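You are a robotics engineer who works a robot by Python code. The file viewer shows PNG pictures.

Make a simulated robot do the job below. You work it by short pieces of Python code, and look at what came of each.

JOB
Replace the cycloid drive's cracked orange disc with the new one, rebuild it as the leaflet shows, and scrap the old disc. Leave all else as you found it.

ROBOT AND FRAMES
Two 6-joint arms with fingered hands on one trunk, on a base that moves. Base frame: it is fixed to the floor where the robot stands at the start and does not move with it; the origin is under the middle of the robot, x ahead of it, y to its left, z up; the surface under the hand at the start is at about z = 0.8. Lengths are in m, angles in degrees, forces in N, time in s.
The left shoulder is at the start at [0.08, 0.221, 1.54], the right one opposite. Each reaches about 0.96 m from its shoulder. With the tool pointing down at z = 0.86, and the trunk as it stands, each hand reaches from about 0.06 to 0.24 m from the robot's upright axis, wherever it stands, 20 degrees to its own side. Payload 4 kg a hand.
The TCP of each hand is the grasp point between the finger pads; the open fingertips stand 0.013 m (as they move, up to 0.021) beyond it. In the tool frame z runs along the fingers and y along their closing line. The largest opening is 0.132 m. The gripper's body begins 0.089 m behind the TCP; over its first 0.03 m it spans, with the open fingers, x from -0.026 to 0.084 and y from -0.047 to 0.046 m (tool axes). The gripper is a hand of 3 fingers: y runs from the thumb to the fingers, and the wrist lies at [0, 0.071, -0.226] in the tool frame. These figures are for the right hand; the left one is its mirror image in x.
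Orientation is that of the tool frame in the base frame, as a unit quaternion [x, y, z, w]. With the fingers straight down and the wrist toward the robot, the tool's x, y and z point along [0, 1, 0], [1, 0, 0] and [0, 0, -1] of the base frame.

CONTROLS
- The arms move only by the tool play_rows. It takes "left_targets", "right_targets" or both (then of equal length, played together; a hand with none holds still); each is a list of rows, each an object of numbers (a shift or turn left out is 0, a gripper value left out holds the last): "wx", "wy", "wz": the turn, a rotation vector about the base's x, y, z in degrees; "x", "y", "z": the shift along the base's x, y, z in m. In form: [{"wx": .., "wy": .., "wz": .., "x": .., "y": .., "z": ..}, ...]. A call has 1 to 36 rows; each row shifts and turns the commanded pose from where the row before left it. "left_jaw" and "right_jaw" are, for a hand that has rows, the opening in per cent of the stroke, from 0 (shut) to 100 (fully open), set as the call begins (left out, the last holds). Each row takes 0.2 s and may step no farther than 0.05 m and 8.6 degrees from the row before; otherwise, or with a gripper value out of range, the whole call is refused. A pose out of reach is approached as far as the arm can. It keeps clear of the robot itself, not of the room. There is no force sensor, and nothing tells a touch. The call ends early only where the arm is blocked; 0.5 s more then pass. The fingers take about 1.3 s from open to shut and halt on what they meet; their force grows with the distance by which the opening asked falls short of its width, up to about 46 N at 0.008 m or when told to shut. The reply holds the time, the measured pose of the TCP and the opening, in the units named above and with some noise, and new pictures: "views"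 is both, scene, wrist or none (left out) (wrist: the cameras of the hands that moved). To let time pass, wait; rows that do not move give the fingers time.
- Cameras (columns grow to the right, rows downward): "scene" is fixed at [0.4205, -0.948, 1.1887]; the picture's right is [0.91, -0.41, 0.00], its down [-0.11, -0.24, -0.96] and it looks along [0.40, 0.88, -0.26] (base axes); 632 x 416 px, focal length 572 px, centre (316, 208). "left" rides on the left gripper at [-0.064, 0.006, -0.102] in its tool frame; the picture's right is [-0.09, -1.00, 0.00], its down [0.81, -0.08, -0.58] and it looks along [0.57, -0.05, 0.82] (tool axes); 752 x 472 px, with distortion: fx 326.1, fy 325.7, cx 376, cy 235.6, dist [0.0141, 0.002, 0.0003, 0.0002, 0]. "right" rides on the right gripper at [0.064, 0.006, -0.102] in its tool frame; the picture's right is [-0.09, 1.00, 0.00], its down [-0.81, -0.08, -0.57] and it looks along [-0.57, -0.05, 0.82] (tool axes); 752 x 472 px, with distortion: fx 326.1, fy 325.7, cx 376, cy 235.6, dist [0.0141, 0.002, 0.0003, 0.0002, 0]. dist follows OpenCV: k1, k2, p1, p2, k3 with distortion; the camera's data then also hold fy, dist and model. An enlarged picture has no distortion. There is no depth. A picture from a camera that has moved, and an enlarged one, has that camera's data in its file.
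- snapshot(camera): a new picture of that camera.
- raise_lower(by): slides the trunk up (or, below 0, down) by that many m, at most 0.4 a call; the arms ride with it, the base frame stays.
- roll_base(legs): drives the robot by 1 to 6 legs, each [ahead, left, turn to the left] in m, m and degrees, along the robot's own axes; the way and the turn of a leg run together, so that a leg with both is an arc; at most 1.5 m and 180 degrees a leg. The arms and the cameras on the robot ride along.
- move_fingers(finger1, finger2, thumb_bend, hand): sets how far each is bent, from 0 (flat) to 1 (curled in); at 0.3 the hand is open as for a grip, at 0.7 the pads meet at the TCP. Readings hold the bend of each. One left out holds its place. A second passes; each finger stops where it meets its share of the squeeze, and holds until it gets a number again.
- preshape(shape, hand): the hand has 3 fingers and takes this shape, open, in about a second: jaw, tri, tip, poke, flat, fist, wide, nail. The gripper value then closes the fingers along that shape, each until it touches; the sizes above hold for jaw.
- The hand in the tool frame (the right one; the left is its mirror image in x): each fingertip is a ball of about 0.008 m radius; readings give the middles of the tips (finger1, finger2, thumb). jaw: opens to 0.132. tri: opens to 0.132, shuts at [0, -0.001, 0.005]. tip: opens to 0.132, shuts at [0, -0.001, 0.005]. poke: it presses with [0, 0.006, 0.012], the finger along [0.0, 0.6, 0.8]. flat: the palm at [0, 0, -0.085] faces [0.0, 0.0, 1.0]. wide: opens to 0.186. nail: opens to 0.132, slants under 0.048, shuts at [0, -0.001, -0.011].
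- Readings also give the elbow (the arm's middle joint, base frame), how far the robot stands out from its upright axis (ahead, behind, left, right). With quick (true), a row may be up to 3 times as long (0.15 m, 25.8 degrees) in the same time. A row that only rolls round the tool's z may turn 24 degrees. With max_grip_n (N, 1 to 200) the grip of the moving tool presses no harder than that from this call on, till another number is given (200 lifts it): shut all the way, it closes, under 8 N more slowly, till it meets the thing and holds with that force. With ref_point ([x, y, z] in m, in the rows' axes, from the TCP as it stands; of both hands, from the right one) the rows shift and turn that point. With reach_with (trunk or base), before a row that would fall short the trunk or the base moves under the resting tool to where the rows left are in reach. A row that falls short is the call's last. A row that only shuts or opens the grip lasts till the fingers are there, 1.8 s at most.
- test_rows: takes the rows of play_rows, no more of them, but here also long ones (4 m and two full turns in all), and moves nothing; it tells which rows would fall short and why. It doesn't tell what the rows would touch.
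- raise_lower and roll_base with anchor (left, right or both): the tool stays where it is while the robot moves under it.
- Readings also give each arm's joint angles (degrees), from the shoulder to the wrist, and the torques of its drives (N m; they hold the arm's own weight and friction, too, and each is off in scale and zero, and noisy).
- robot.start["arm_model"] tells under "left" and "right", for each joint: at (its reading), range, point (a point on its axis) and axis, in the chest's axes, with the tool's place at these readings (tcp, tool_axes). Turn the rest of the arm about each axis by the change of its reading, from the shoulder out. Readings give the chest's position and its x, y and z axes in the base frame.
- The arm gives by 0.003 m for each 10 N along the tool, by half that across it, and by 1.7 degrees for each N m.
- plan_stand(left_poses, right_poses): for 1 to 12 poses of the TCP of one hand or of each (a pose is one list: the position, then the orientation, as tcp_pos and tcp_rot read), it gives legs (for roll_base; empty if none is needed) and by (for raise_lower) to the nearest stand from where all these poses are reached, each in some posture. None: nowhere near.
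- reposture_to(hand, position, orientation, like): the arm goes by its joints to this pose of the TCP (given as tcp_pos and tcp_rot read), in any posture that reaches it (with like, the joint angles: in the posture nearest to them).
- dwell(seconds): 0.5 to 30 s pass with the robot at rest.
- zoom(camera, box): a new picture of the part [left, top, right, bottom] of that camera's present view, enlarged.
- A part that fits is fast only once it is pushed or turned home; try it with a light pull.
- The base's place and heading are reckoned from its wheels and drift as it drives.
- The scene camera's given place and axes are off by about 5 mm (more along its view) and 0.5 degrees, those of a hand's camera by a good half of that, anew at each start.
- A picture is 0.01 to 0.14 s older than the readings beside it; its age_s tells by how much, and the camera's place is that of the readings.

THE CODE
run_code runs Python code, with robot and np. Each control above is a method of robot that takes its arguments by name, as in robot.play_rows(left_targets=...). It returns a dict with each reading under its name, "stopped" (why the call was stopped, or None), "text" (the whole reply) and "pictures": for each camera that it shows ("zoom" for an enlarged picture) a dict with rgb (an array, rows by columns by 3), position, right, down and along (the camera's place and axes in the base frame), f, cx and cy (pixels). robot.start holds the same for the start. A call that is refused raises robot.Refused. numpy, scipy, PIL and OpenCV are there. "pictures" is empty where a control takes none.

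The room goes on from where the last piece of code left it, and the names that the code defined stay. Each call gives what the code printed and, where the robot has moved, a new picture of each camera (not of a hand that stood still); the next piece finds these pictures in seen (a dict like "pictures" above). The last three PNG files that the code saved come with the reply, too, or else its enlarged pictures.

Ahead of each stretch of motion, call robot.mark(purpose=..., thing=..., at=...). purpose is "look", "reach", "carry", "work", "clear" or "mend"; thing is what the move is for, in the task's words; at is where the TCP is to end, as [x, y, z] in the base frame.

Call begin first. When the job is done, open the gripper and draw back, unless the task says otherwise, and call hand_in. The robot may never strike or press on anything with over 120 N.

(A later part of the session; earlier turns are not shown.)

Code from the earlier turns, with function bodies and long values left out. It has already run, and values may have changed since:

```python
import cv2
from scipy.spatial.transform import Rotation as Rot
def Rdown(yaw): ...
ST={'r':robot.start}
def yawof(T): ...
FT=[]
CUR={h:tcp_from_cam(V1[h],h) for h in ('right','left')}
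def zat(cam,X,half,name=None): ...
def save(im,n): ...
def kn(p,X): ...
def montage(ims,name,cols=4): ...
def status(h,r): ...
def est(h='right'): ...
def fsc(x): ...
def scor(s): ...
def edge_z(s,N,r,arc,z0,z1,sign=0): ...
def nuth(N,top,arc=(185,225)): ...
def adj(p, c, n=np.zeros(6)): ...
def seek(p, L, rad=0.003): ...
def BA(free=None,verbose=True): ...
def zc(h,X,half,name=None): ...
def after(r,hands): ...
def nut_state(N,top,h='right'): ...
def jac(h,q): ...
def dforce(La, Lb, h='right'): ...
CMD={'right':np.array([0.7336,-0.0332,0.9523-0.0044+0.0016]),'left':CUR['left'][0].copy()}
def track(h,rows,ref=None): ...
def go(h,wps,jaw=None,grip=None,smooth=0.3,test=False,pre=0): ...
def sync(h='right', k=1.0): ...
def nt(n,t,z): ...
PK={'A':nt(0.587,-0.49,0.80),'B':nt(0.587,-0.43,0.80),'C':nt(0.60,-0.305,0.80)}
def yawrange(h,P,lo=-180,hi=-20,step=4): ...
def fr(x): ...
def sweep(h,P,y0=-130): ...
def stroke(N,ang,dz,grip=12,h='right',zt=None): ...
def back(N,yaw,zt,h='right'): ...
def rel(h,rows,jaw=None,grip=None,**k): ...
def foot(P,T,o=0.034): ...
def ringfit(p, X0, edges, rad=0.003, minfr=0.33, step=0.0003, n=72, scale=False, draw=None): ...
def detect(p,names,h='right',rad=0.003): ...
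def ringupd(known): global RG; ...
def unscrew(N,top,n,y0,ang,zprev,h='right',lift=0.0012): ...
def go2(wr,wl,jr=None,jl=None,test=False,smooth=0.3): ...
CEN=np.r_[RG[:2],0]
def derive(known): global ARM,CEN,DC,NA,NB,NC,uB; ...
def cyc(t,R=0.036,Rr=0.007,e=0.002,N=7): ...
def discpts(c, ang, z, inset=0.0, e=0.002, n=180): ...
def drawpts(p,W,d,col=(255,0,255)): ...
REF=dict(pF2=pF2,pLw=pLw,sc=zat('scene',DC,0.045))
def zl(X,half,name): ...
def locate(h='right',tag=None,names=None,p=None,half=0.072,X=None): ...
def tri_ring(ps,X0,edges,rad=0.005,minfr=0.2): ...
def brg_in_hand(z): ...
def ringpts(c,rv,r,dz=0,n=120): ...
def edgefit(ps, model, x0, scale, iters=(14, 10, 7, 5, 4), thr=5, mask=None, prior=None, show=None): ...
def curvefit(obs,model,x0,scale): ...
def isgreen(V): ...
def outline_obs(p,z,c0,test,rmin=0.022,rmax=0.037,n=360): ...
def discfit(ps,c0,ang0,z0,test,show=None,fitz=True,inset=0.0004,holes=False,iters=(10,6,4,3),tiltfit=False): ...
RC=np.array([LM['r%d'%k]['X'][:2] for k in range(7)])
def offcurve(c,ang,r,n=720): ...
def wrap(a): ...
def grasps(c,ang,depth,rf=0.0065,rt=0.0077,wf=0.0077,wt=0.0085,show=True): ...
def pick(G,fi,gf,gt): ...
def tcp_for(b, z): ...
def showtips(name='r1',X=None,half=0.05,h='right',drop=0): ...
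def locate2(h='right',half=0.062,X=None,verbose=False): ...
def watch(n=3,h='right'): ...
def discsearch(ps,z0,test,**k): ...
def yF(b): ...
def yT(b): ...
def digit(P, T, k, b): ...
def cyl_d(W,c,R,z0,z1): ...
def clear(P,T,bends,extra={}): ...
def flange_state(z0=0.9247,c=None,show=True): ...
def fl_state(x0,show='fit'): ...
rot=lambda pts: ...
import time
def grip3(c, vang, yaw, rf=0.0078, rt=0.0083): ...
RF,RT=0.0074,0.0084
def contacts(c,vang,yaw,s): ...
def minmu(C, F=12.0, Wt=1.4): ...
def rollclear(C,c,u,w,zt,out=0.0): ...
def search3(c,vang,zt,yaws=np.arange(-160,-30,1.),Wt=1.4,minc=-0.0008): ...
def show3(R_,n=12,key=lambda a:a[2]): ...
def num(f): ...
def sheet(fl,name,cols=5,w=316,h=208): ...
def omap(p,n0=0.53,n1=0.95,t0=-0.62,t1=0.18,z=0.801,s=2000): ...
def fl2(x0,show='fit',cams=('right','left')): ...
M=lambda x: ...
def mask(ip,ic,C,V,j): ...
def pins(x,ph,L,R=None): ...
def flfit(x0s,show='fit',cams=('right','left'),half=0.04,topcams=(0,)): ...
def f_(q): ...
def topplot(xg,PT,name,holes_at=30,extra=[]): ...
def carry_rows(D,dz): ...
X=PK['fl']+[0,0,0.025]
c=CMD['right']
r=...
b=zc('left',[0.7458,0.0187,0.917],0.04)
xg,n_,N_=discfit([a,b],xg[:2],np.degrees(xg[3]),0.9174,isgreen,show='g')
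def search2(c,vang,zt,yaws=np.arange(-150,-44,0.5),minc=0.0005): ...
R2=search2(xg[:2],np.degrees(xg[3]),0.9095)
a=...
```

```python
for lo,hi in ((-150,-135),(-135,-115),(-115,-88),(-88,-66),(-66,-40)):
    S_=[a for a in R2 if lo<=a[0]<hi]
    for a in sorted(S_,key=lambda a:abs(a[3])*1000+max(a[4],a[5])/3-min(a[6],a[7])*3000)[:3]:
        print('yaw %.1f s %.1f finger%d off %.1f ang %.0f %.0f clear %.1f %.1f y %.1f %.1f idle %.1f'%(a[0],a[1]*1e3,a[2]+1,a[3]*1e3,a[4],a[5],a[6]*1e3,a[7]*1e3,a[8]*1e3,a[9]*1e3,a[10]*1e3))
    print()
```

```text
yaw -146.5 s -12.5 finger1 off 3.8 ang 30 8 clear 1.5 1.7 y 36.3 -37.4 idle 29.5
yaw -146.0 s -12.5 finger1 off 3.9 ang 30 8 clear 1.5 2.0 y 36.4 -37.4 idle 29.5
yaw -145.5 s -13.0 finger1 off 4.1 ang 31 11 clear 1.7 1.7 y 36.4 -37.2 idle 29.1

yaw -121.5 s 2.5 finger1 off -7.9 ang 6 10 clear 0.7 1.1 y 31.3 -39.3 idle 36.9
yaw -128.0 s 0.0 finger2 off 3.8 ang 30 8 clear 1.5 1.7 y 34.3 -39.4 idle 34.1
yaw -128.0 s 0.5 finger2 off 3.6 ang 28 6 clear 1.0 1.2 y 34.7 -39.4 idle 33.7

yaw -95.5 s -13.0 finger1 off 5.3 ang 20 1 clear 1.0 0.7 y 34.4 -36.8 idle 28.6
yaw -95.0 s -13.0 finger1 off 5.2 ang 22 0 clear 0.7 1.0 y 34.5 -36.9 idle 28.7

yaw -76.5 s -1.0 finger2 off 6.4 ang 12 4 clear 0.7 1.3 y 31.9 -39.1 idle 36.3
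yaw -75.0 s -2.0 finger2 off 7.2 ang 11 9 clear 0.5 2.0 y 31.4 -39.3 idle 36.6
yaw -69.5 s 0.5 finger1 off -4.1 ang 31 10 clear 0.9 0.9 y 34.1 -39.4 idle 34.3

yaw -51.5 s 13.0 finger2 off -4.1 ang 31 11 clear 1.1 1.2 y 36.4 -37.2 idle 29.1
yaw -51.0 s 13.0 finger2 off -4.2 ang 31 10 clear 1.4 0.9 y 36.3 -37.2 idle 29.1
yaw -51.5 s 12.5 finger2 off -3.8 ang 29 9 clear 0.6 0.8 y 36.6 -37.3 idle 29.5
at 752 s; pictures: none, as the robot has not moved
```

```python
YG=-76.3
C,u_,w_=contacts(xg[:2],np.degrees(xg[3]),YG,-0.0012);print(C)
PG=np.r_[xg[:2]-0.0027*u_-0.0012*w_,0.9143];print(PG,clear(PG,Rdown(YG),[0.42,0.517,0.517]))
r=robot.move_fingers(finger1=0.415,finger2=0.517,thumb_bend=0.517,hand='right');after(r,['right'])
off=np.array([0.0015,-0.0003,-0.0003])
r=go('right',[(np.r_[PG[:2],0.9335]-off,YG+0.1,0.04)])
pR=locate2('right');print(ST['loc'],CUR['right'][0],CMD['right'],yawof(CUR['right'][1]),CUR['right'][1][:,2])
print(r['right_fingertips'],r['right_joint torques'])
W,a=showtips('r1',half=0.05)
print('err',CUR['right'][0][:2]-PG[:2],[np.round([(w[:2]-xg[:2])@w_,(w[:2]-xg[:2])@u_],4) for w in W])
```

```text
[(array([0.0108, 0.0364]), array([0.0076, 0.0297]), array([-0.4309, -0.9024])), (array([-0.0132,  0.0318]), array([-0.0107,  0.0248]), array([ 0.3442, -0.9389])), (array([-0.0012, -0.0392]), array([-0.0018, -0.0308]), array([-0.0772,  0.997 ]))]
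[0.7436 0.0233 0.9143] r6 1.4 plate 9.6 r0 19.2 | r6 0.6 r5 2.2 spA 2.5 | r2 3.2 r3 5.0 plate 9.8
  t=752.6 [0.7434 0.0207 0.9552] [0.7452, 0.0203, 0.9549] yaw -76.8 open 0.0816 bend [0.41, 0.51, 0.51]
  t=754.0 [0.7439 0.0241 0.9337] [0.7449, 0.0226, 0.9347] yaw -76.3 open 0.0816 bend [0.41, 0.51, 0.51]
('r0 r1 r2 r3 r4 r6 p0 p1 p2 p3 p6', [2.6, 2.8, 3.4]) [0.7441 0.0236 0.9333] [0.7421 0.0236 0.9338] -76.31134238564506 [-0.0082 -0.0008 -1.    ]
[[0.0117, 0.0561, 0.0059], [-0.0124, 0.0396, 0.0046], [0.0003, -0.0403, 0.0041]] [-0.16, 19.18, -0.63, 5.05, 0.24, -0.13, -0.08]
err [0.0005 0.0003] [array([0.011 , 0.0532]), array([-0.013 ,  0.0367]), array([-0.0003, -0.0432])]
at 754 s; pictures: scene, right, r1.png
```

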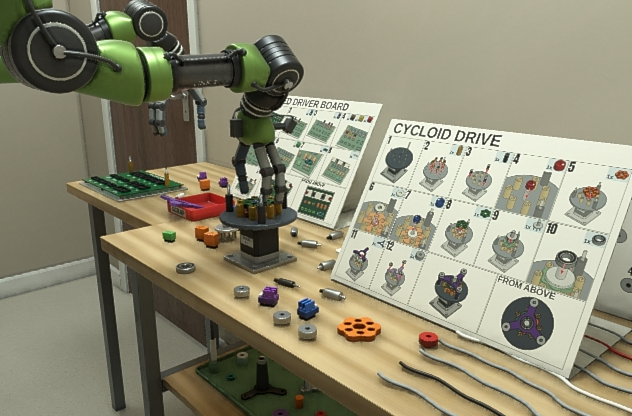

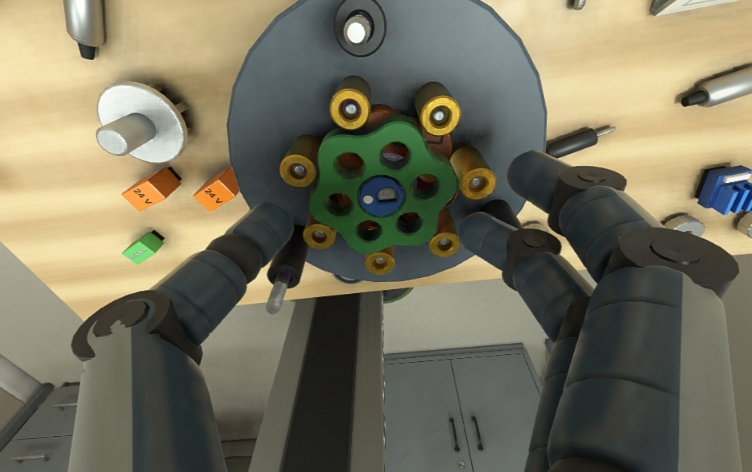

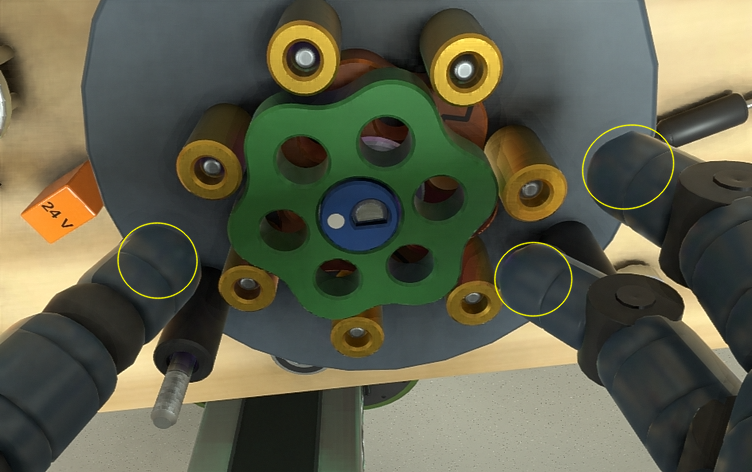

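```python
d=-0.0010*w_
r=go('right',[(CMD['right']+np.r_[d,-0.003],None,0.02),(CMD['right']+np.r_[d,-0.0190],None,0.025)])
print(r['right_fingertips'],r['right_joint torques'])
if r['right_joint torques'][3]>4.4:
    r=robot.move_fingers(finger2=0.570,thumb_bend=0.561,hand='right');after(r,['right'])
    print(r['right_fingertips'],r['right_joint torques'])
pR=locate2('right');print(ST['loc'],CUR['right'][0],CMD['right'],yawof(CUR['right'][1]),CUR['right'][1][:,2])
W,a=showtips('r1',half=0.045)
print([np.round([(w[:2]-xg[:2])@w_,(w[:2]-xg[:2])@u_,w[2]],4) for w in W])
zl([0.7458,0.0187,0.915],0.04,'l1');zat('scene',[0.7458,0.0187,0.912],0.035,'s1');
```

```text
t=755.5 [0.7432 0.0233 0.9147] [0.7437, 0.0223, 0.9159] yaw -76.3 open 0.0816 bend [0.41, 0.51, 0.51]
[[0.0117, 0.0561, 0.0059], [-0.0124, 0.0396, 0.0046], [0.0003, -0.0403, 0.0041]] [-0.32, 18.21, -0.48, 5.22, 0.19, -0.18, -0.03]
  t=756.9 [0.743  0.0227 0.9154] [0.7429, 0.0217, 0.9144] yaw -76.4 open 0.0744 bend [0.41, 0.57, 0.56]
[[0.0117, 0.0561, 0.0059], [-0.0122, 0.0287, 0.0048], [0.0001, -0.0332, 0.0039]] [-1.32, 17.76, -0.58, 5.2, 0.53, -0.11, -0.03]
('r0 r1 r2 r3 r5 r6 p0 p1 p2 p6', [1.6, 2.4, 4.0]) [0.7425 0.0231 0.9143] [0.7411 0.0233 0.9148] -76.31129077508157 [-0.0084  0.0009 -1.    ]
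[array([0.0094, 0.0533, 0.9081]), array([-0.0145,  0.0259,  0.9095]), array([-0.0022, -0.036 ,  0.9105])]
at 757 s; pictures: scene, right, r1.png, l1.png, s1.png
```

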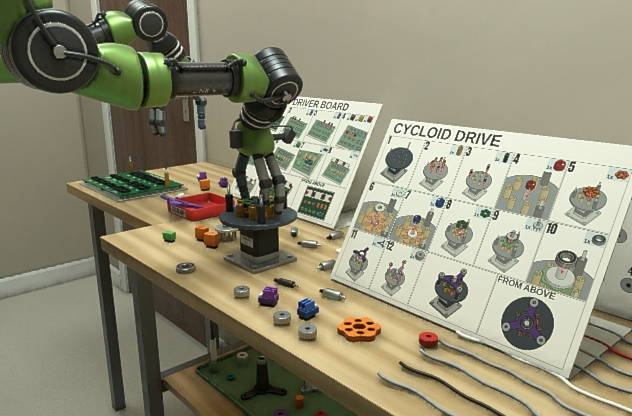

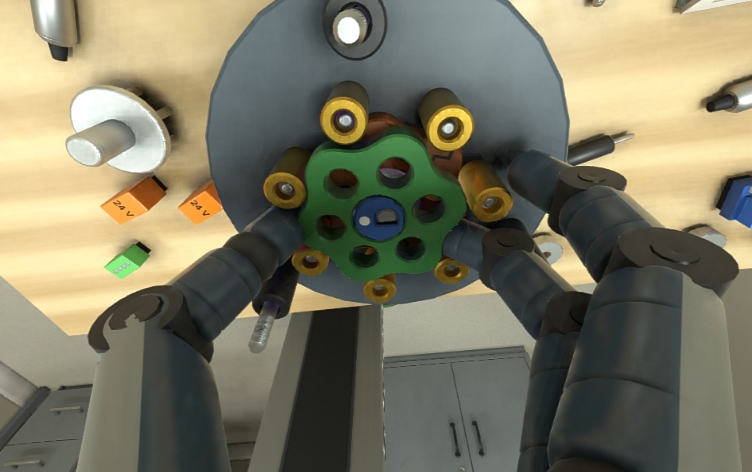

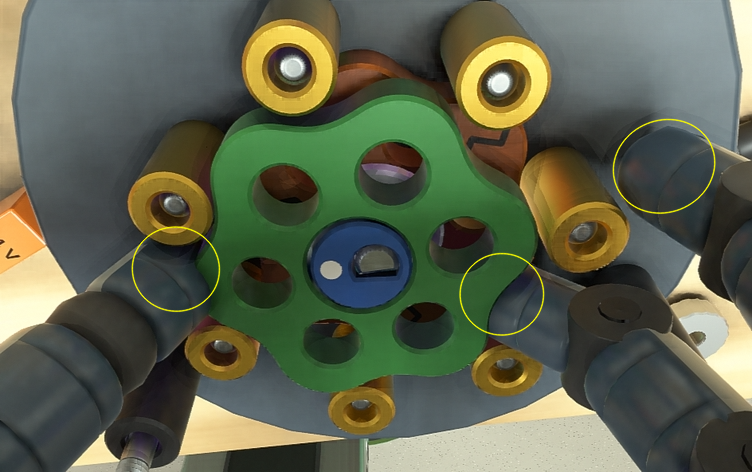

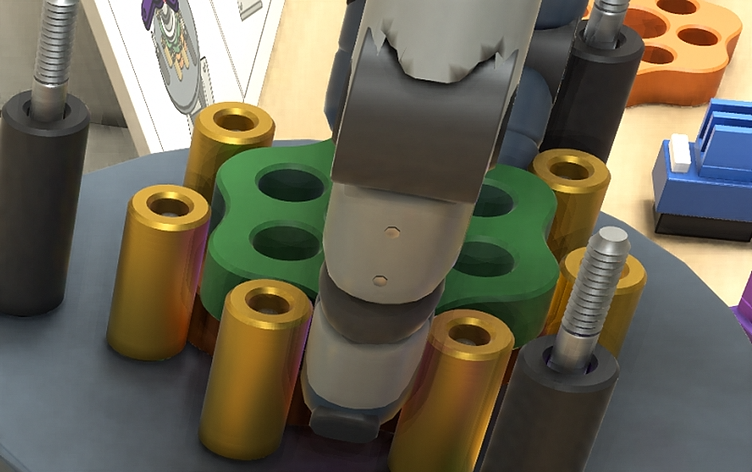

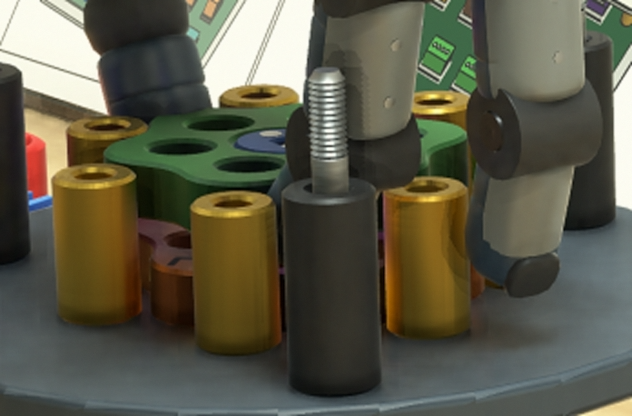

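```python
robot.mark(purpose='carry',thing='green disc',at=[0.7455,0.028,0.929])
r=rel('right',[{'z':0.008,'y':-0.0004},{'z':0.007},{'x':0.003,'y':0.0052}])
print(r['right_fingertips'],r['right_joint torques'])
zat('right',[0.747,0.022,0.925],0.045,'r1')
zl([0.7458,0.0187,0.92],0.045,'l1');zat('scene',[0.7458,0.0187,0.918],0.038,'s1');
```

```text
t=758.2 [0.7448 0.0273 0.929 ] [0.7463, 0.0268, 0.9288] yaw -76.3 open 0.0747 bend [0.41, 0.55, 0.56]
[[0.0117, 0.0561, 0.0059], [-0.0124, 0.033, 0.0044], [0.0002, -0.0338, 0.0057]] [-1.56, 20.2, -0.53, 5.63, 0.74, 0.01, -0.12]
at 758 s; pictures: scene, right, r1.png, l1.png, s1.png
```

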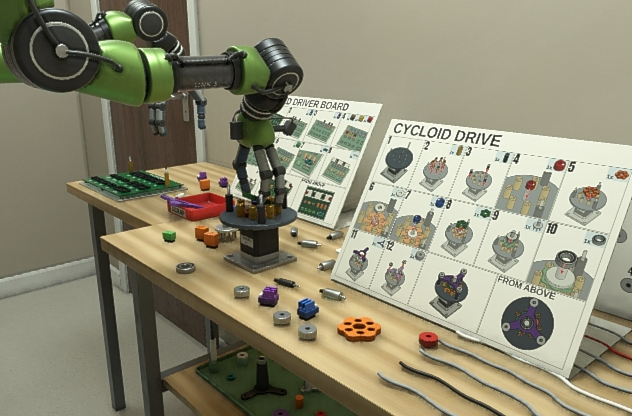

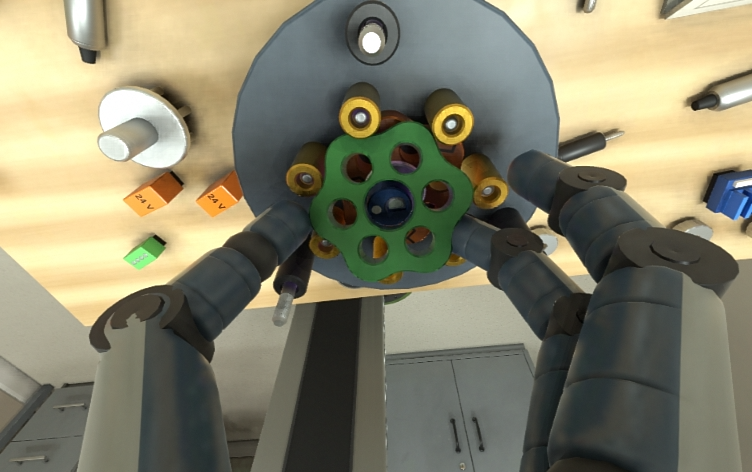

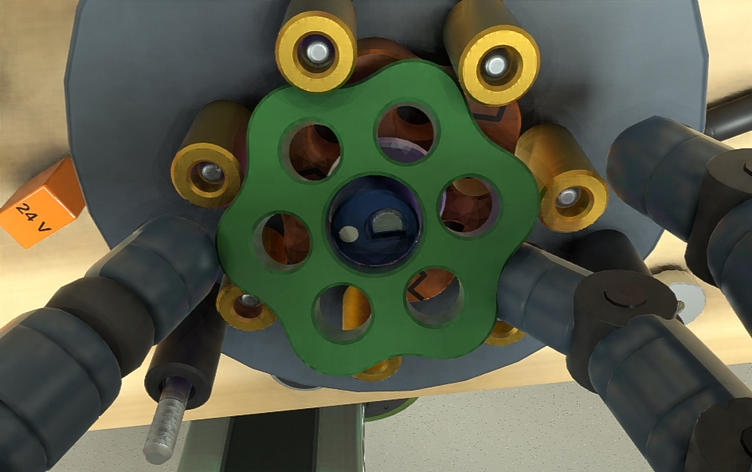

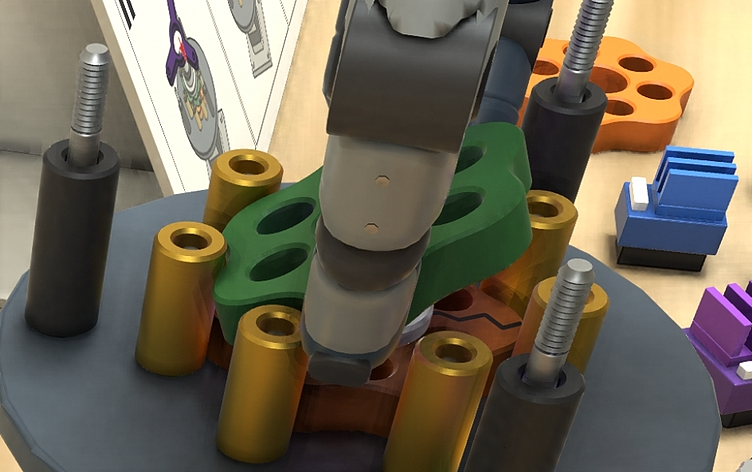

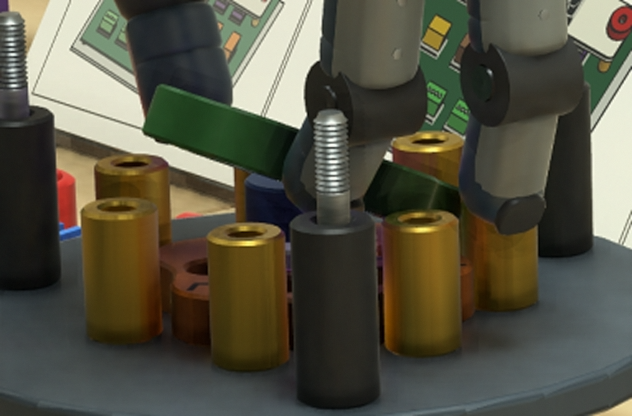

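```python
def discmodel(x,holes_at=30,dz=0,inset=0.0004):
    # x: centre of the top face, rotvec xy, valley angle
    out=[discpts([0,0],np.degrees(x[5]),dz,inset=inset,n=240)]
    for k in range(6):
        a=x[5]+np.radians(holes_at+60*k);out.append(ringpts([0.018*np.cos(a),0.018*np.sin(a),dz],[0,0],0.00575,n=36))
    out.append(ringpts([0,0,dz],[0,0],0.00985,n=60))
    R=Rot.from_rotvec([x[3],x[4],0]).as_matrix()
    return [C@R.T+x[:3] for C in out]
def disc6(ps,x0s,test,holes_at=30,show='g',prior=None,iters=(14,10,7,5,4,3)):
    def mask(ip,ic,C,V,j):
        n=len(j);k=V.shape[1]
        a=V[np.arange(n),np.clip(j-10,0,k-1)];b=V[np.arange(n),np.clip(j+10,0,k-1)]
        return test(a)|test(b)
    M=lambda x:discmodel(x,holes_at)
    res=[edgefit(ps,M,np.array(x0,float),[.001]*3+[.03]*3,iters=iters,thr=2.5,mask=mask,prior=prior) for x0 in x0s]
    res.sort(key=lambda a:-a[1])
    for x,n,N in res[:2]: print(x[:3],np.round(np.degrees(x[3:]),1),n,N)
    x=res[0][0];ims=[]
    if show:
        for p in ps:
            im=np.clip(p['rgb']*1.2,0,255).astype(np.uint8)
            for C_ in M(x): drawpts(p,C_,im)
            ims.append(im)
        save(np.vstack(ims),show)
    return x
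pR=locate2('right');print(ST['loc'],CUR['right'][0],CMD['right'])
a=zc('right',[0.7458,0.0187,0.925],0.042);b=zc('left',[0.7458,0.0187,0.925],0.04)
x6=disc6([a,b],[[x,0.0215,z,-0.24*t,0.97*t,np.radians(22)] for x in (0.745,0.748) for z in (0.925,0.928) for t in (0.35,0.43)],isgreen)
```

```text
('r0 r1 r2 r6 p0 p1 p2 p6', [1.2, 1.4, 3.7]) [0.7451 0.0274 0.9287] [0.7441 0.0281 0.9298]
[0.7487 0.0222 0.9239] [-6.6 24.2 19.8] 263 559
[0.7489 0.0223 0.924 ] [-8.2 25.  20. ] 258 593
at 758 s; pictures: g.png
```

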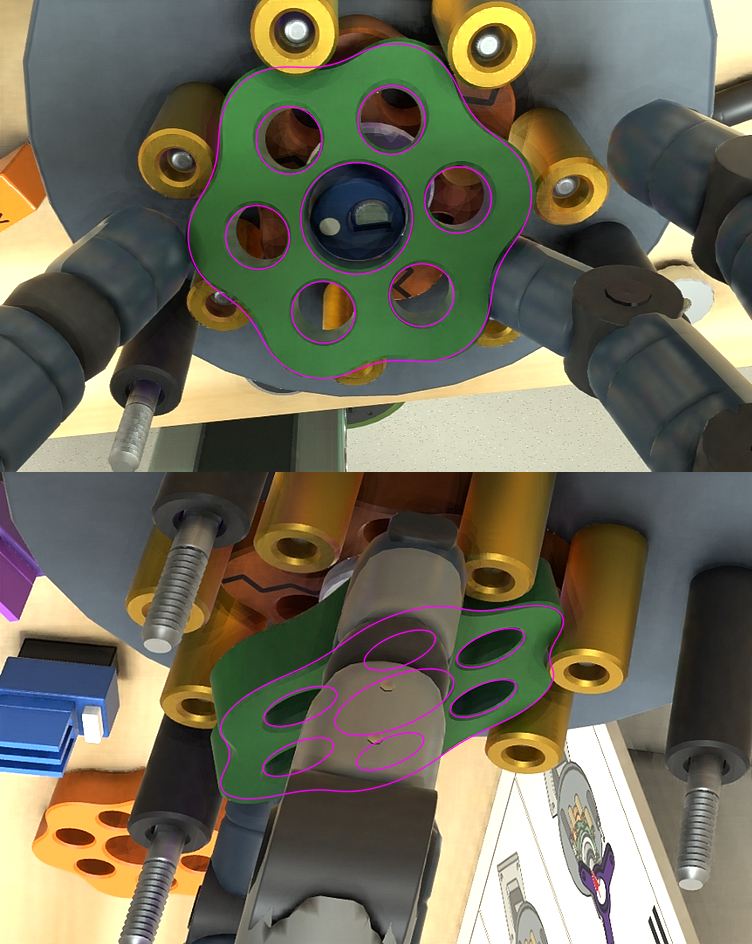

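```python
robot.mark(purpose='carry',thing='green disc',at=[0.735,0.024,0.9315])
d=-w_
rows=[{'x':d[0]*0.003,'y':d[1]*0.003-0.0015,'z':0.001},{'x':d[0]*0.0035,'y':d[1]*0.0035,'z':0.0015},{'x':d[0]*0.0035,'y':d[1]*0.0035}]
r=rel('right',rows)
print(r['right_fingertips'],r['right_joint torques'])
zat('right',[0.742,0.02,0.925],0.045,'r1')
zl([0.7428,0.0187,0.92],0.045,'l1');zat('scene',[0.7428,0.0187,0.918],0.038,'s1');
```

```text
t=759.4 [0.7375 0.0264 0.9321] [0.7378, 0.0254, 0.9331] yaw -76.3 open 0.0729 bend [0.41, 0.56, 0.56]
[[0.0117, 0.0561, 0.0059], [-0.0117, 0.0317, 0.0046], [0.0003, -0.0306, 0.0036]] [0.11, 17.71, -0.62, 5.63, 0.28, -0.17, 0.06]
at 760 s; pictures: scene, right, r1.png, l1.png, s1.png
```

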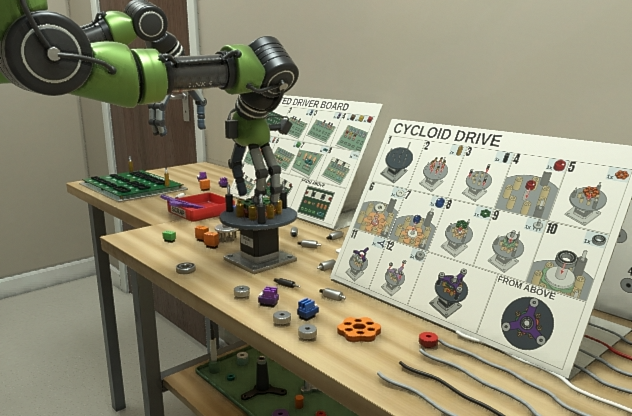

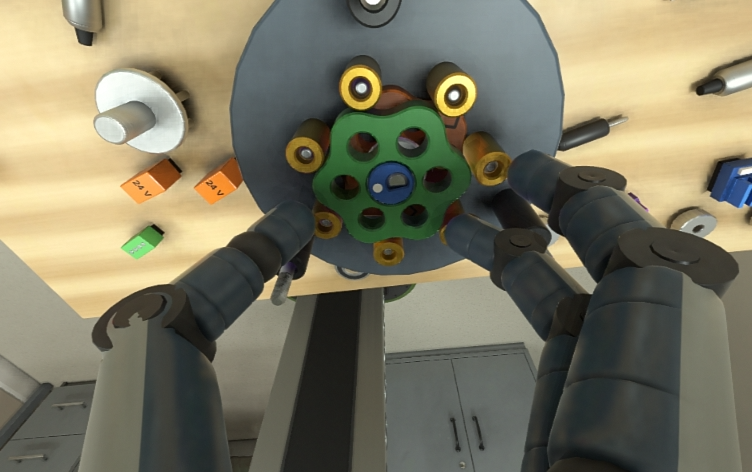

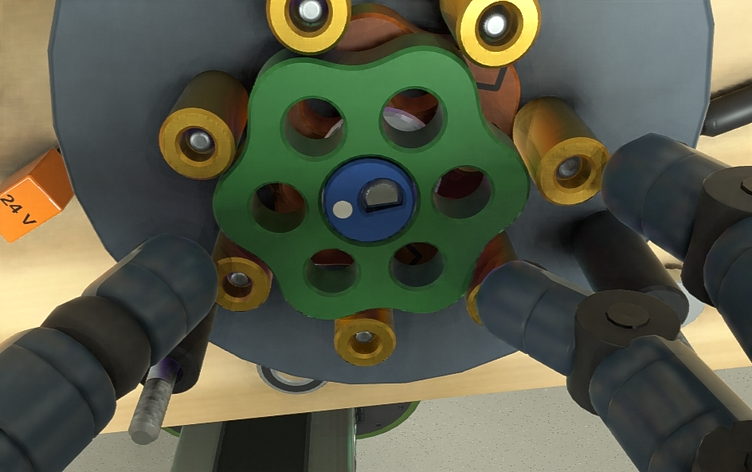

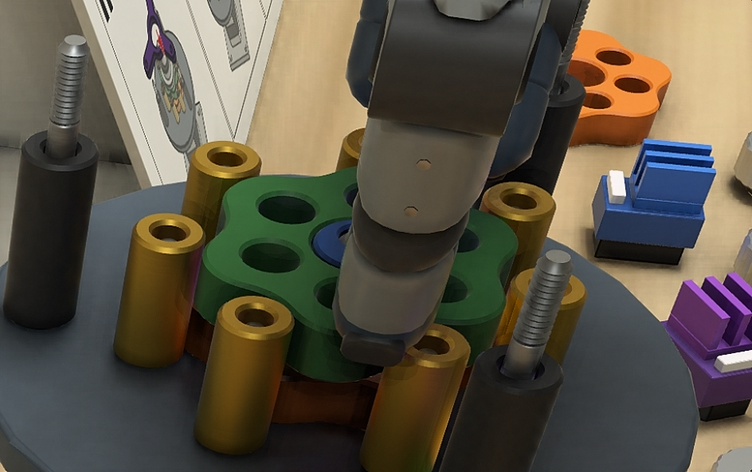

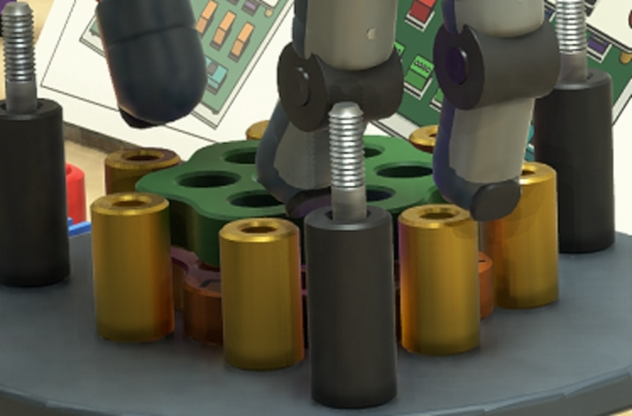

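```python
pR=locate2('right');print(ST['loc'],CUR['right'][0],CMD['right'])
a=zc('right',[0.7458,0.0187,0.917],0.04);b=zc('left',[0.7458,0.0187,0.917],0.04)
xg=discsearch([a,b],0.9174,isgreen)
print('ecc',np.degrees(np.arctan2(*(xg[:2]-CEN[:2])[::-1])))
# fast tables: digit centre 'along' for a digit of effective radius r at lateral l, for a disc angle relative to the hand
from functools import lru_cache
Q0=discpts([0,0],0,0,n=720)[:,:2]
LAT=np.arange(-0.036,0.03601,0.0005)
@lru_cache(None)
def table(rel,r):
    a=np.radians(rel);A=Q0@np.array([np.cos(a),np.sin(a)]);L=Q0@np.array([-np.sin(a),np.cos(a)])
    D=r*r-(L[None]-LAT[:,None])**2;V=np.where(D>0,A[None]+np.sqrt(np.maximum(D,0)),-9);j=V.argmax(1)
    return V.max(1),L[j],A[j]
def skew(c,vang,zarc,pitch=0,pf=0.002,pt=0.0035,yaws=np.arange(-152,-43,1.),Wt=0.2,F=5.):
    out=[];hmax=0.9182-zarc
    for yaw in yaws:
        u=np.array([np.cos(np.radians(yaw)),np.sin(np.radians(yaw))]);w=np.array([-u[1],u[0]])
        rel=round(((yaw-vang)%60)*2)/2
        Vf,Lf,Af=table(rel,RF-pf);Vt,Lt,At=table(rel,RT-pt)
        RL=(RC-c)@w;RA_=(RC-c)@u
        for i in range(24,len(LAT)-24):
            s=LAT[i]
            if abs(s)>0.021: continue
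            i1,i2,it=i+24,i-24,len(LAT)-1-i
            if min(Vf[i1],Vf[i2])<0: continue
            C=[(np.array([LAT[k],Vf[k]]),np.array([Lf[k],Af[k]]),None) for k in (i1,i2)]+[(np.array([s,-Vt[it]]),np.array([-Lt[it],-At[it]]),None)]
            C=[(p,q,(q-p)/np.linalg.norm(q-p)) for p,q,_ in C]
            mid=(C[0][0][1]+C[1][0][1])/4+C[2][0][1]/2;cl=[];cl0=[]
            for k,(p,_,_) in enumerate(C):
                y=abs(p[1]-mid);sg=1 if k<2 else -1
                sl=(22+(0.6-(y-0.002-0.0236)/0.168-0.52)*135+pitch) if k<2 else (7+(0.6-(y+0.001-0.0256)/0.168-0.55)*160-pitch)
                ys=p[1]+sg*np.linspace(0,hmax,6)*np.tan(np.radians(sl));r=0.0143 if k<2 else 0.0155
                cl.append(np.hypot(RL[None]-p[0],RA_[None]-ys[:,None]).min()-r)
                cl0.append(np.hypot(RL[None]-p[0],RA_[None]-(ys+sg*((pf if k<2 else pt)+0.001))[:,None]).min()-r)
            if min(cl)<-0.0012: continue
            mu,fz,fn=minmu(C,F=F,Wt=Wt)
            if mu<0.9: out.append((yaw,s,mu,np.array(cl),fz,fn,C,np.array(cl0)))
    return out
def showsk(R_,n=5,key=lambda a:-a[3].min()*1000+a[2]):
    for yaw,s,mu,cl,fz,fn,C,cl0 in sorted(R_,key=key)[:n]:
        print('  yaw %.0f s %.1f mu %.2f'%(yaw,s*1e3,mu),'clear',np.round(cl*1e3,1),'pre',np.round(cl0*1e3,1),'y',np.round([c[0][1]*1e3 for c in C],1),'nrm',[round(np.degrees(np.arctan2(c[2][0],abs(c[2][1])))) for c in C])
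t0=time.time()
showsk(skew(xg[:2],np.degrees(xg[3]),0.913),8);print(time.time()-t0)
```

```text
('r0 r1 r2 r4 r6 p0 p1 p2 p3 p6', [1.5, 1.9, 2.5]) [0.7364 0.0265 0.9317] [0.7344 0.0243 0.9323]
[0.7449 0.0215 0.9179 0.2365 0.0002] 13.6 153 318
[ 0.7447  0.0211  0.9172  0.2443 -0.0003] 14.0 149 285
[ 0.7446  0.0211  0.9172  0.2438 -0.0003] 14.0 149 291
ecc 108.45418092839661
  yaw -103 s 15.0 mu 0.37 clear [-0.1  0.5  0.5] pre [-2.5  0.6  0.8] y [ 17.9  33.5 -32.1] nrm [-56, 15, -15]
  yaw -152 s 17.0 mu 0.30 clear [-0.4  0.4 -0.3] pre [-2.3  1.3 -0.3] y [ 18.5  35.7 -30. ] nrm [-37, 1, -13]
  yaw -151 s 17.0 mu 0.34 clear [-0.4 -0.2 -0.2] pre [-1.8  0.7 -0.9] y [ 18.7  35.8 -29.8] nrm [-38, -2, -11]
  yaw -102 s 14.5 mu 0.33 clear [-0.3  0.7 -0.6] pre [-2.7  0.7 -0.3] y [ 18.7  33.6 -32.1] nrm [-59, 18, -13]
  yaw -104 s 15.5 mu 0.43 clear [-0.5  0.4  0. ] pre [-2.3  0.4  1.9] y [ 17.1  33.4 -32.1] nrm [-57, 15, -18]
  yaw -44 s -15.5 mu 0.60 clear [ 1.2 -0.4  0.9] pre [ 1.2 -2.2  1.3] y [ 32.5  18.6 -32.4] nrm [-8, 75, 23]
  yaw -105 s 15.5 mu 0.42 clear [-0.4 -0.2 -0.6] pre [-2.9 -0.2  2.5] y [ 17.1  33.2 -32.1] nrm [-60, 16, -18]
  yaw -45 s -15.0 mu 0.61 clear [ 1.1 -0.4 -0.1] pre [ 1.1 -2.6  0.3] y [ 32.6  19.7 -32.5] nrm [-8, 74, 20]
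2.1280765533447266
at 760 s; pictures: 2146_zoom.png, 2148_zoom.png, 2150_zoom.png
```

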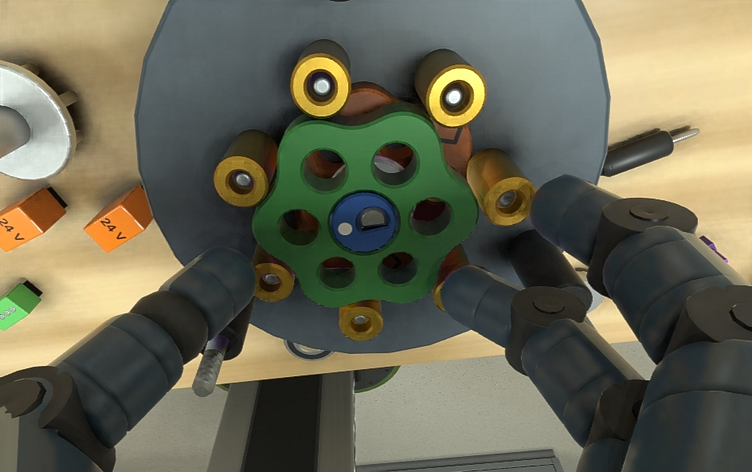

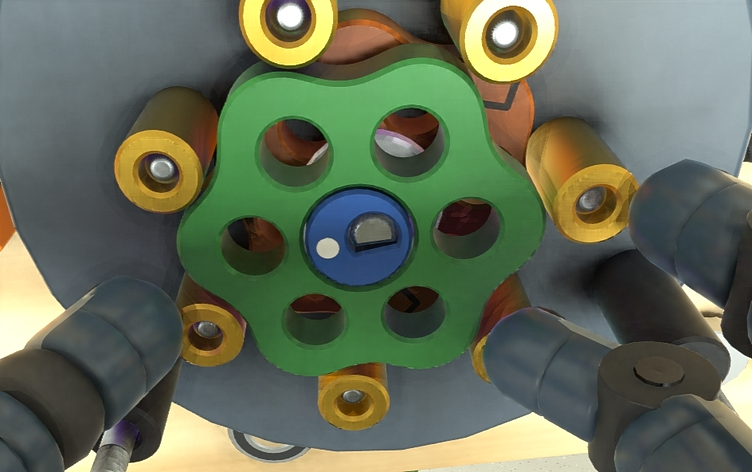

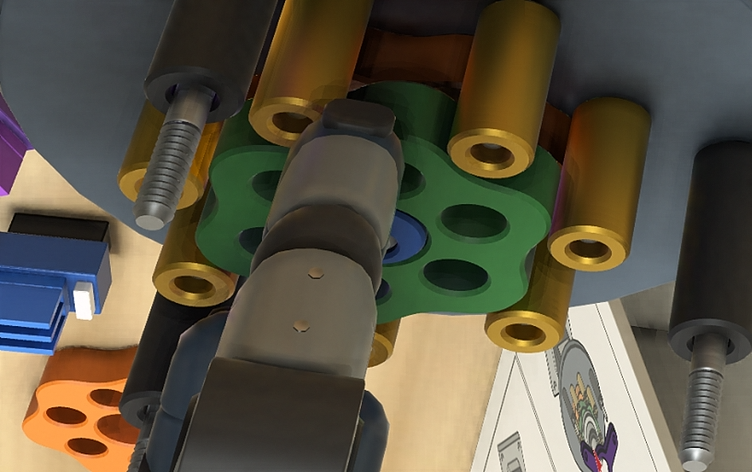

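```python
dat=sorted(set((f[3][k],round(f[4][k][1]*1e3,1),round(f[4][k][2]*1e3,1),f[1]) for f in FT for k in (0,1) if f[0]=='right' and f[1]!='nail' and f[3][k]>=0.72))
print(dat)
dat=sorted(set((f[3][2],round(f[4][2][1]*1e3,1),round(f[4][2][2]*1e3,1)) for f in FT if f[0]=='right' and f[1]!='nail' and f[3][2]>=0.71));print(dat)
print([(f[2],f[3],f[4]) for f in FT if f[1]=='nail' and f[2]<0.05][:12:2])
print(robot.start.keys())
```

```text
[(0.72, 0.9, 4.8, 'jaw'), (0.72, 2.5, 4.2, 'fingers'), (0.72, 4.2, 2.5, 'fingers'), (0.72, 4.6, 4.2, 'fingers'), (0.72, 5.6, 2.6, 'fingers'), (0.73, 1.0, 3.9, 'fingers'), (0.73, 1.3, 4.0, 'jaw'), (0.73, 2.0, 1.8, 'fingers'), (0.73, 2.4, 3.6, 'jaw'), (0.73, 4.5, 0.6, 'fingers'), (0.74, -0.7, 2.8, 'fingers'), (0.74, 0.0, 2.4, 'jaw'), (0.74, 0.9, 2.3, 'fingers'), (0.74, 1.1, 0.5, 'fingers'), (0.74, 1.1, 1.0, 'fingers'), (0.74, 2.3, -0.4, 'fingers'), (0.75, -3.8, 1.0, 'jaw'), (0.75, -2.5, -1.0, 'fingers'), (0.75, -1.6, 0.3, 'fingers'), (0.76, -3.6, 0.1, 'jaw')]
[(0.71, -8.4, 4.2), (0.72, -6.0, 3.5), (0.74, -7.7, 0.7), (0.74, -5.8, 2.1), (0.75, -5.8, 2.1), (0.78, 1.9, -1.9)]
[(0.0438, [0.6, 0.6, 0.48], [[0.012, 0.029, -0.0097], [-0.012, 0.0295, -0.0113], [0.0007, -0.0309, -0.0113]]), (0.0248, [0.68, 0.69, 0.48], [[0.0122, 0.0202, -0.0107], [-0.0118, 0.0195, -0.0121], [-0.0013, -0.0195, -0.0125]]), (0.0217, [0.7, 0.69, 0.48], [[0.0125, 0.0181, -0.0115], [-0.012, 0.0189, -0.0113], [-0.0003, -0.0198, -0.012]]), (0.0244, [0.68, 0.68, 0.48], [[0.0117, 0.0208, -0.0111], [-0.0125, 0.0195, -0.0108], [0.0002, -0.0185, -0.0132]]), (0.0232, [0.68, 0.69, 0.48], [[0.0121, 0.0195, -0.0108], [-0.0117, 0.0192, -0.0109], [0.0008, -0.0201, -0.0121]]), (0.0239, [0.68, 0.68, 0.48], [[0.0119, 0.0198, -0.0114], [-0.0119, 0.019, -0.0099], [0.0003, -0.0205, -0.0134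]])]
dict_keys(['stopped', 'text', 'clock', 'left_tcp_pos', 'left_tcp_rot', 'left_opening', 'left_shape', 'left_bend', 'left_fingertips', 'left_joint angles', 'left_joint torques', 'left_elbow', 'right_tcp_pos', 'right_tcp_rot', 'right_opening', 'right_shape', 'right_bend', 'right_fingertips', 'right_joint angles', 'right_joint torques', 'right_elbow', 'trunk travel left (down, up)', 'robot x, y, heading', 'stands out', 'chest position', 'chest axes', 'pictures', 'arm_model'])
at 760 s; pictures: none, as the robot has not moved
```

```python
def two(c,vang,zarc,pf=0.003,pt=0.003,yaws=np.arange(-152,-43,0.5),minc=0.0003):
    out=[];hmax=0.9182-zarc
    for yaw in yaws:
        u=np.array([np.cos(np.radians(yaw)),np.sin(np.radians(yaw))]);w=np.array([-u[1],u[0]])
        rel_=round(((yaw-vang)%60)*2)/2
        Vf,Lf,Af=table(rel_,RF-pf);Vt,Lt,At=table(rel_,RT-pt)
        RL=(RC-c)@w;RA_=(RC-c)@u
        for i in range(24,len(LAT)-24):
            s=LAT[i]
            if abs(s)>0.018: continue
            it=len(LAT)-1-i;ct=np.array([s,-Vt[it]]);qt=np.array([-Lt[it],-At[it]])
            for k,j in ((0,i+24),(1,i-24)):
                if Vf[j]<0: continue
                cf=np.array([LAT[j],Vf[j]]);qf=np.array([Lf[j],Af[j]]);y=(cf[1]-ct[1])/2
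                slf=22+(0.6-(y-0.002-0.0236)/0.168-0.52)*135;slt=7+(0.6-(y+0.001-0.0256)/0.168-0.55)*160
                cl=[]
                for p,sg,sl,r,pp in ((cf,1,slf,0.0143,pf),(ct,-1,slt,0.0155,pt)):
                    ys=p[1]+sg*np.linspace(0,hmax*np.tan(np.radians(sl))+pp+0.002,10)
                    cl.append(np.hypot(RL[None]-p[0],RA_[None]-ys[:,None]).min()-r)
                if min(cl)<minc: continue
                L=(qt-qf)/np.linalg.norm(qt-qf);m=-qf-(-qf@L)*L;offs=np.linalg.norm(m);m/=offs
                af=np.degrees(np.arcsin((qf-cf)@m/(RF-pf)));at=np.degrees(np.arcsin((qt-ct)@m/(RT-pt)))
                low=np.degrees(np.arctan2(*(m[0]*w+m[1]*u)[::-1]))
                out.append(dict(yaw=yaw,s=s,k=k,off=offs,af=af,at=at,cl=np.array(cl),yf=cf[1],yt=ct[1],low=low))
    return out
def show2(R_,key,n=2):
    for lo,hi in ((-153,-135),(-135,-112),(-112,-88),(-88,-60),(-60,-40)):
        for k in (0,1):
            for a in sorted([a for a in R_ if lo<=a['yaw']<hi and a['k']==k],key=key)[:n]:
                print('yaw %.1f s %.1f finger%d off %.1f out-angles %.0f %.0f clear %s y %.1f %.1f low side %.0f'%(a['yaw'],a['s']*1e3,k+1,a['off']*1e3,a['af'],a['at'],np.round(a['cl']*1e3,1),a['yf']*1e3,a['yt']*1e3,a['low']))
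xg=np.array([0.7446,0.0211,0.9172,np.radians(14.0),0])
R2=two(xg[:2],14.0,0.9125)
show2(R2,lambda a:max(abs(a['af']),abs(a['at']))+max(0,a['af']+a['at'])-a['cl'].min()*8000)
```

```text
yaw -146.5 s -11.0 finger1 off 3.6 out-angles 18 15 clear [0.8 0.6] y 34.9 -34.4 low side -47
yaw -146.0 s -11.0 finger1 off 3.6 out-angles 18 16 clear [0.5 0.7] y 34.9 -34.3 low side -46
yaw -127.0 s 1.0 finger2 off 3.7 out-angles 19 17 clear [0.6 0.8] y 33.0 -36.0 low side -47
yaw -127.5 s 1.0 finger2 off 3.7 out-angles 20 17 clear [0.9 0.5] y 33.0 -36.1 low side -47
yaw -95.0 s -12.5 finger1 off 4.6 out-angles 33 9 clear [1. 1.] y 32.9 -34.2 low side 6
yaw -94.5 s -12.5 finger1 off 4.7 out-angles 32 9 clear [0.7 1.3] y 33.0 -34.2 low side 7
yaw -103.0 s 15.5 finger2 off 9.3 out-angles -6 7 clear [0.8 0.8] y 32.5 -32.5 low side 158
yaw -103.5 s 15.5 finger2 off 9.3 out-angles -6 7 clear [0.5 0.6] y 32.4 -32.6 low side 157
yaw -45.0 s -15.0 finger1 off 8.4 out-angles -1 9 clear [0.6 0.4] y 31.6 -33.0 low side 55
yaw -44.0 s -15.0 finger1 off 8.2 out-angles 0 11 clear [1.2 0.9] y 31.5 -33.1 low side 56
yaw -50.5 s 14.0 finger2 off 6.5 out-angles 19 10 clear [0.4 0.9] y 31.3 -33.5 low side -151
yaw -51.0 s 14.0 finger2 off 6.4 out-angles 20 10 clear [0.7 1.2] y 31.4 -33.6 low side -152
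at 760 s; pictures: none, as the robot has not moved
```

```python
g=[a for a in R2 if a['k']==1 and a['yaw']==-103.0 and abs(a['s']-0.0155)<1e-6][0];print(g)
YG=-103.0
u_=np.array([np.cos(np.radians(YG)),np.sin(np.radians(YG))]);w_=np.array([-u_[1],u_[0]])
PG=np.r_[xg[:2]+0.0155*w_+0.0005*u_,0.9143];print(PG,clear(PG,Rdown(YG),[0.5,0.517,0.517]))
robot.mark(purpose='mend',thing='green disc',at=PG.tolist())
off=np.array([0.0018,0.0005,-0.0004])
r=go('right',[(CMD['right']+[0,0,0.008],None,0.04)])
r=robot.move_fingers(finger1=0.88,finger2=0.517,thumb_bend=0.517,hand='right');after(r,['right']);print(r['right_fingertips'])
r=go('right',[(np.r_[PG[:2],0.940]-off,YG,0.03)]);print(r['right_fingertips'])
r=watch(2)
zat('right',[0.752,0.018,0.925],0.055,'r1')
zl([0.755,0.0187,0.935],0.045,'l1');zat('scene',[0.76,0.0187,0.935],0.04,'s1');
```

```text
{'yaw': np.float64(-103.0), 's': np.float64(0.015500000000000048), 'k': 1, 'off': np.float64(0.009263274495606814), 'af': np.float64(-5.83509058557748), 'at': np.float64(6.983377523460954), 'cl': array([0.0008, 0.0008]), 'yf': np.float64(0.03251662577299286), 'yt': np.float64(-0.03254056973958159), 'low': np.float64(157.50517577646738)}
[0.7596 0.0171 0.9143] r6 -3.2 plate 9.5 spA 13.5 | stA -1.2 spA -0.6 r5 1.0 | r2 1.4 r1 5.4 plate 9.8
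  t=760.5 [0.7352 0.024  0.9396] [0.7363, 0.0258, 0.9396] yaw -76.4 open 0.073 bend [0.41, 0.56, 0.56]
  t=761.9 [0.7352 0.0241 0.9398] [0.7363, 0.0258, 0.9398] yaw -76.4 open 0.0298 bend [0.75, 0.51, 0.51]
[[0.0119, 0.002, -0.0051], [-0.0121, 0.0394, 0.0049], [0.0002, -0.0398, 0.0045]]
  t=763.6 [0.7602 0.0178 0.9402] [0.7602, 0.0174, 0.9405] yaw -103.1 open 0.0218 bend [0.88, 0.51, 0.51]
[[0.0123, -0.0167, -0.0225], [-0.0121, 0.0394, 0.0049], [0.0002, -0.0398, 0.0045]]
764.1 [0.7602, 0.0174, 0.9405] [0.88, 0.51, 0.51] [[0.0123, -0.0167, -0.0225], [-0.0121, 0.0394, 0.0049], [0.0002, -0.0398, 0.0045]] [0.39, 17.22, -0.5, 5.61, 0.19, -0.04, -0.06]
764.6 [0.76, 0.0174, 0.9404] [0.88, 0.51, 0.51] [[0.0123, -0.0167, -0.0225], [-0.0121, 0.0394, 0.0049], [0.0002, -0.0398, 0.0045]] [0.23, 17.73, -0.92, 5.31, 0.14, -0.02, -0.04]
  t=764.6 [0.76   0.0178 0.9401] [0.76, 0.0174, 0.9404] yaw -103.1 open 0.0218 bend [0.88, 0.51, 0.51]
at 765 s; pictures: scene, right, r1.png, l1.png, s1.png
```

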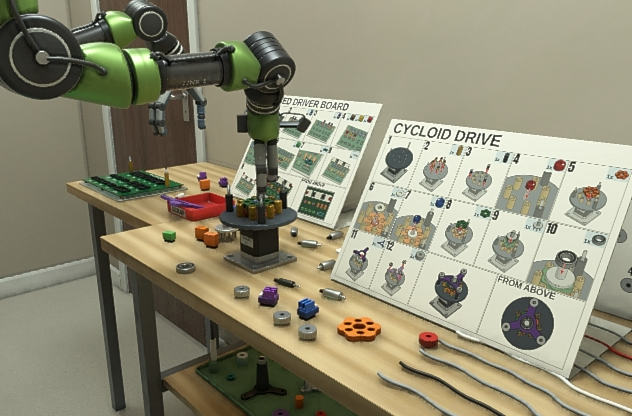

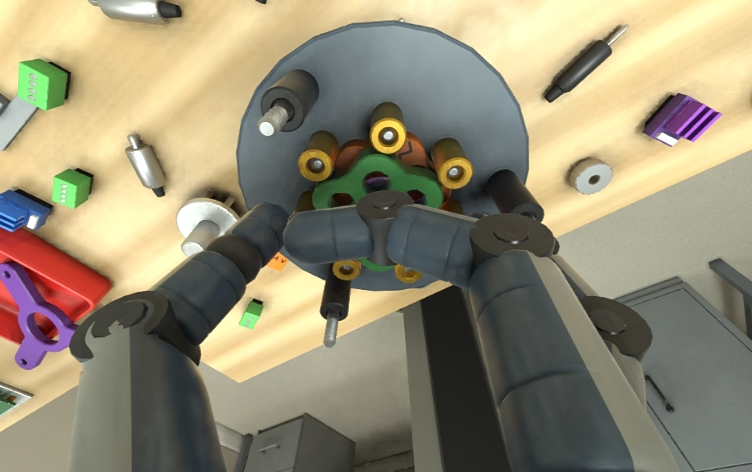

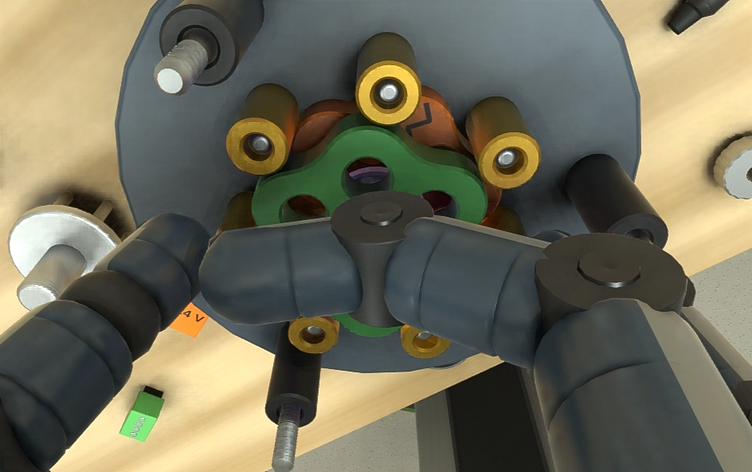

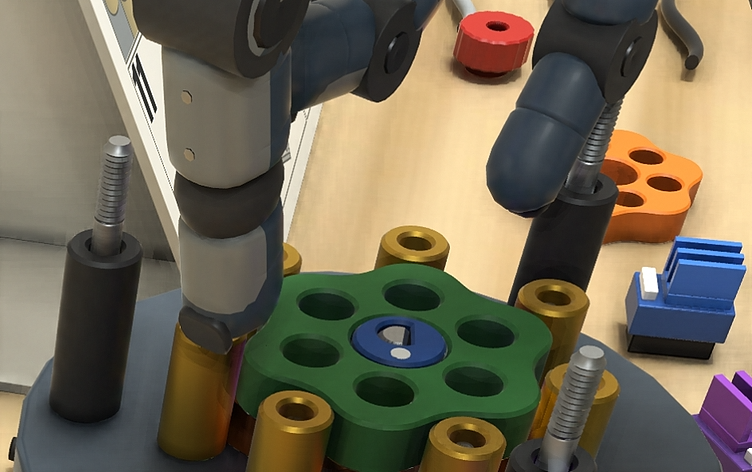

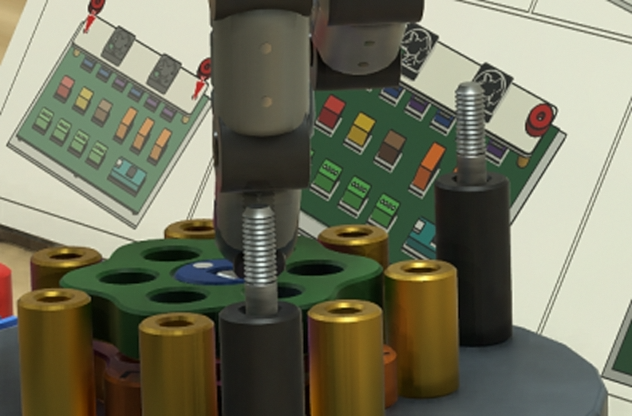

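```python
r=robot.move_fingers(finger1=0.81,finger2=0.535,thumb_bend=0.525,hand='right');after(r,['right']);print(r['right_fingertips'])
pR=locate2('right');print(ST['loc'],CUR['right'][0],CMD['right'],yawof(CUR['right'][1]),CUR['right'][1][:,2])
Tg=Rdown(YG)
W=PG+np.array(r['right_fingertips'])@Tg.T
Q=discpts(xg[:2],14.0,0.9172,n=720)
from scipy.spatial import cKDTree
def todisc(p):
    d=np.linalg.norm(Q[:,:2]-p[:2],axis=1).min();inside=cv2.pointPolygonTest((Q[:,:2]*1e3).astype(np.float32),tuple((p[:2]*1e3).tolist()),False)>0
    return np.hypot(0 if inside else d,max(0,p[2]-0.9172))
print(W,[round((todisc(w)-0.008)*1e3,1) for w in W],[round((np.hypot(max(0,np.linalg.norm(W[0,:2]-c)-0.007),max(0,W[0,2]-0.9187))-0.008)*1e3,1) for c in RC[:2]])
print(clear(PG,Tg,[0.5,0.535,0.525]))
zat('scene',[0.76,0.0187,0.935],0.04,'s1');zl([0.755,0.0187,0.935],0.045,'l1');
```

```text
t=765.5 [0.7601 0.0178 0.9401] [0.7601, 0.0174, 0.9404] yaw -103.1 open 0.0194 bend [0.81, 0.53, 0.52]
[[0.0123, -0.0097, -0.0115], [-0.0121, 0.0361, 0.0047], [0.0001, -0.0384, 0.004]]
('r0 r1 r2 r3 r4 r6 sB p0 p1 p2 p6', [2.1, 2.5, 2.7]) [0.7592 0.0178 0.9398] [0.7578 0.0166 0.9404] -102.99415668618313 [-0.0076  0.0057 -1.    ]
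[[ 0.7738  0.0238  0.9258]
 [ 0.7397 -0.0153  0.9096]
 [ 0.7683  0.0545  0.9103]] [np.float64(0.7), np.float64(0.4), np.float64(2.6)] [np.float64(6.2), np.float64(1.4)]
r6 -3.2 plate 9.5 spA 13.5 | stA 0.3 r5 0.7 spA 1.3 | r2 1.0 r1 4.4 plate 9.8
at 766 s; pictures: scene, s1.png, l1.png
```

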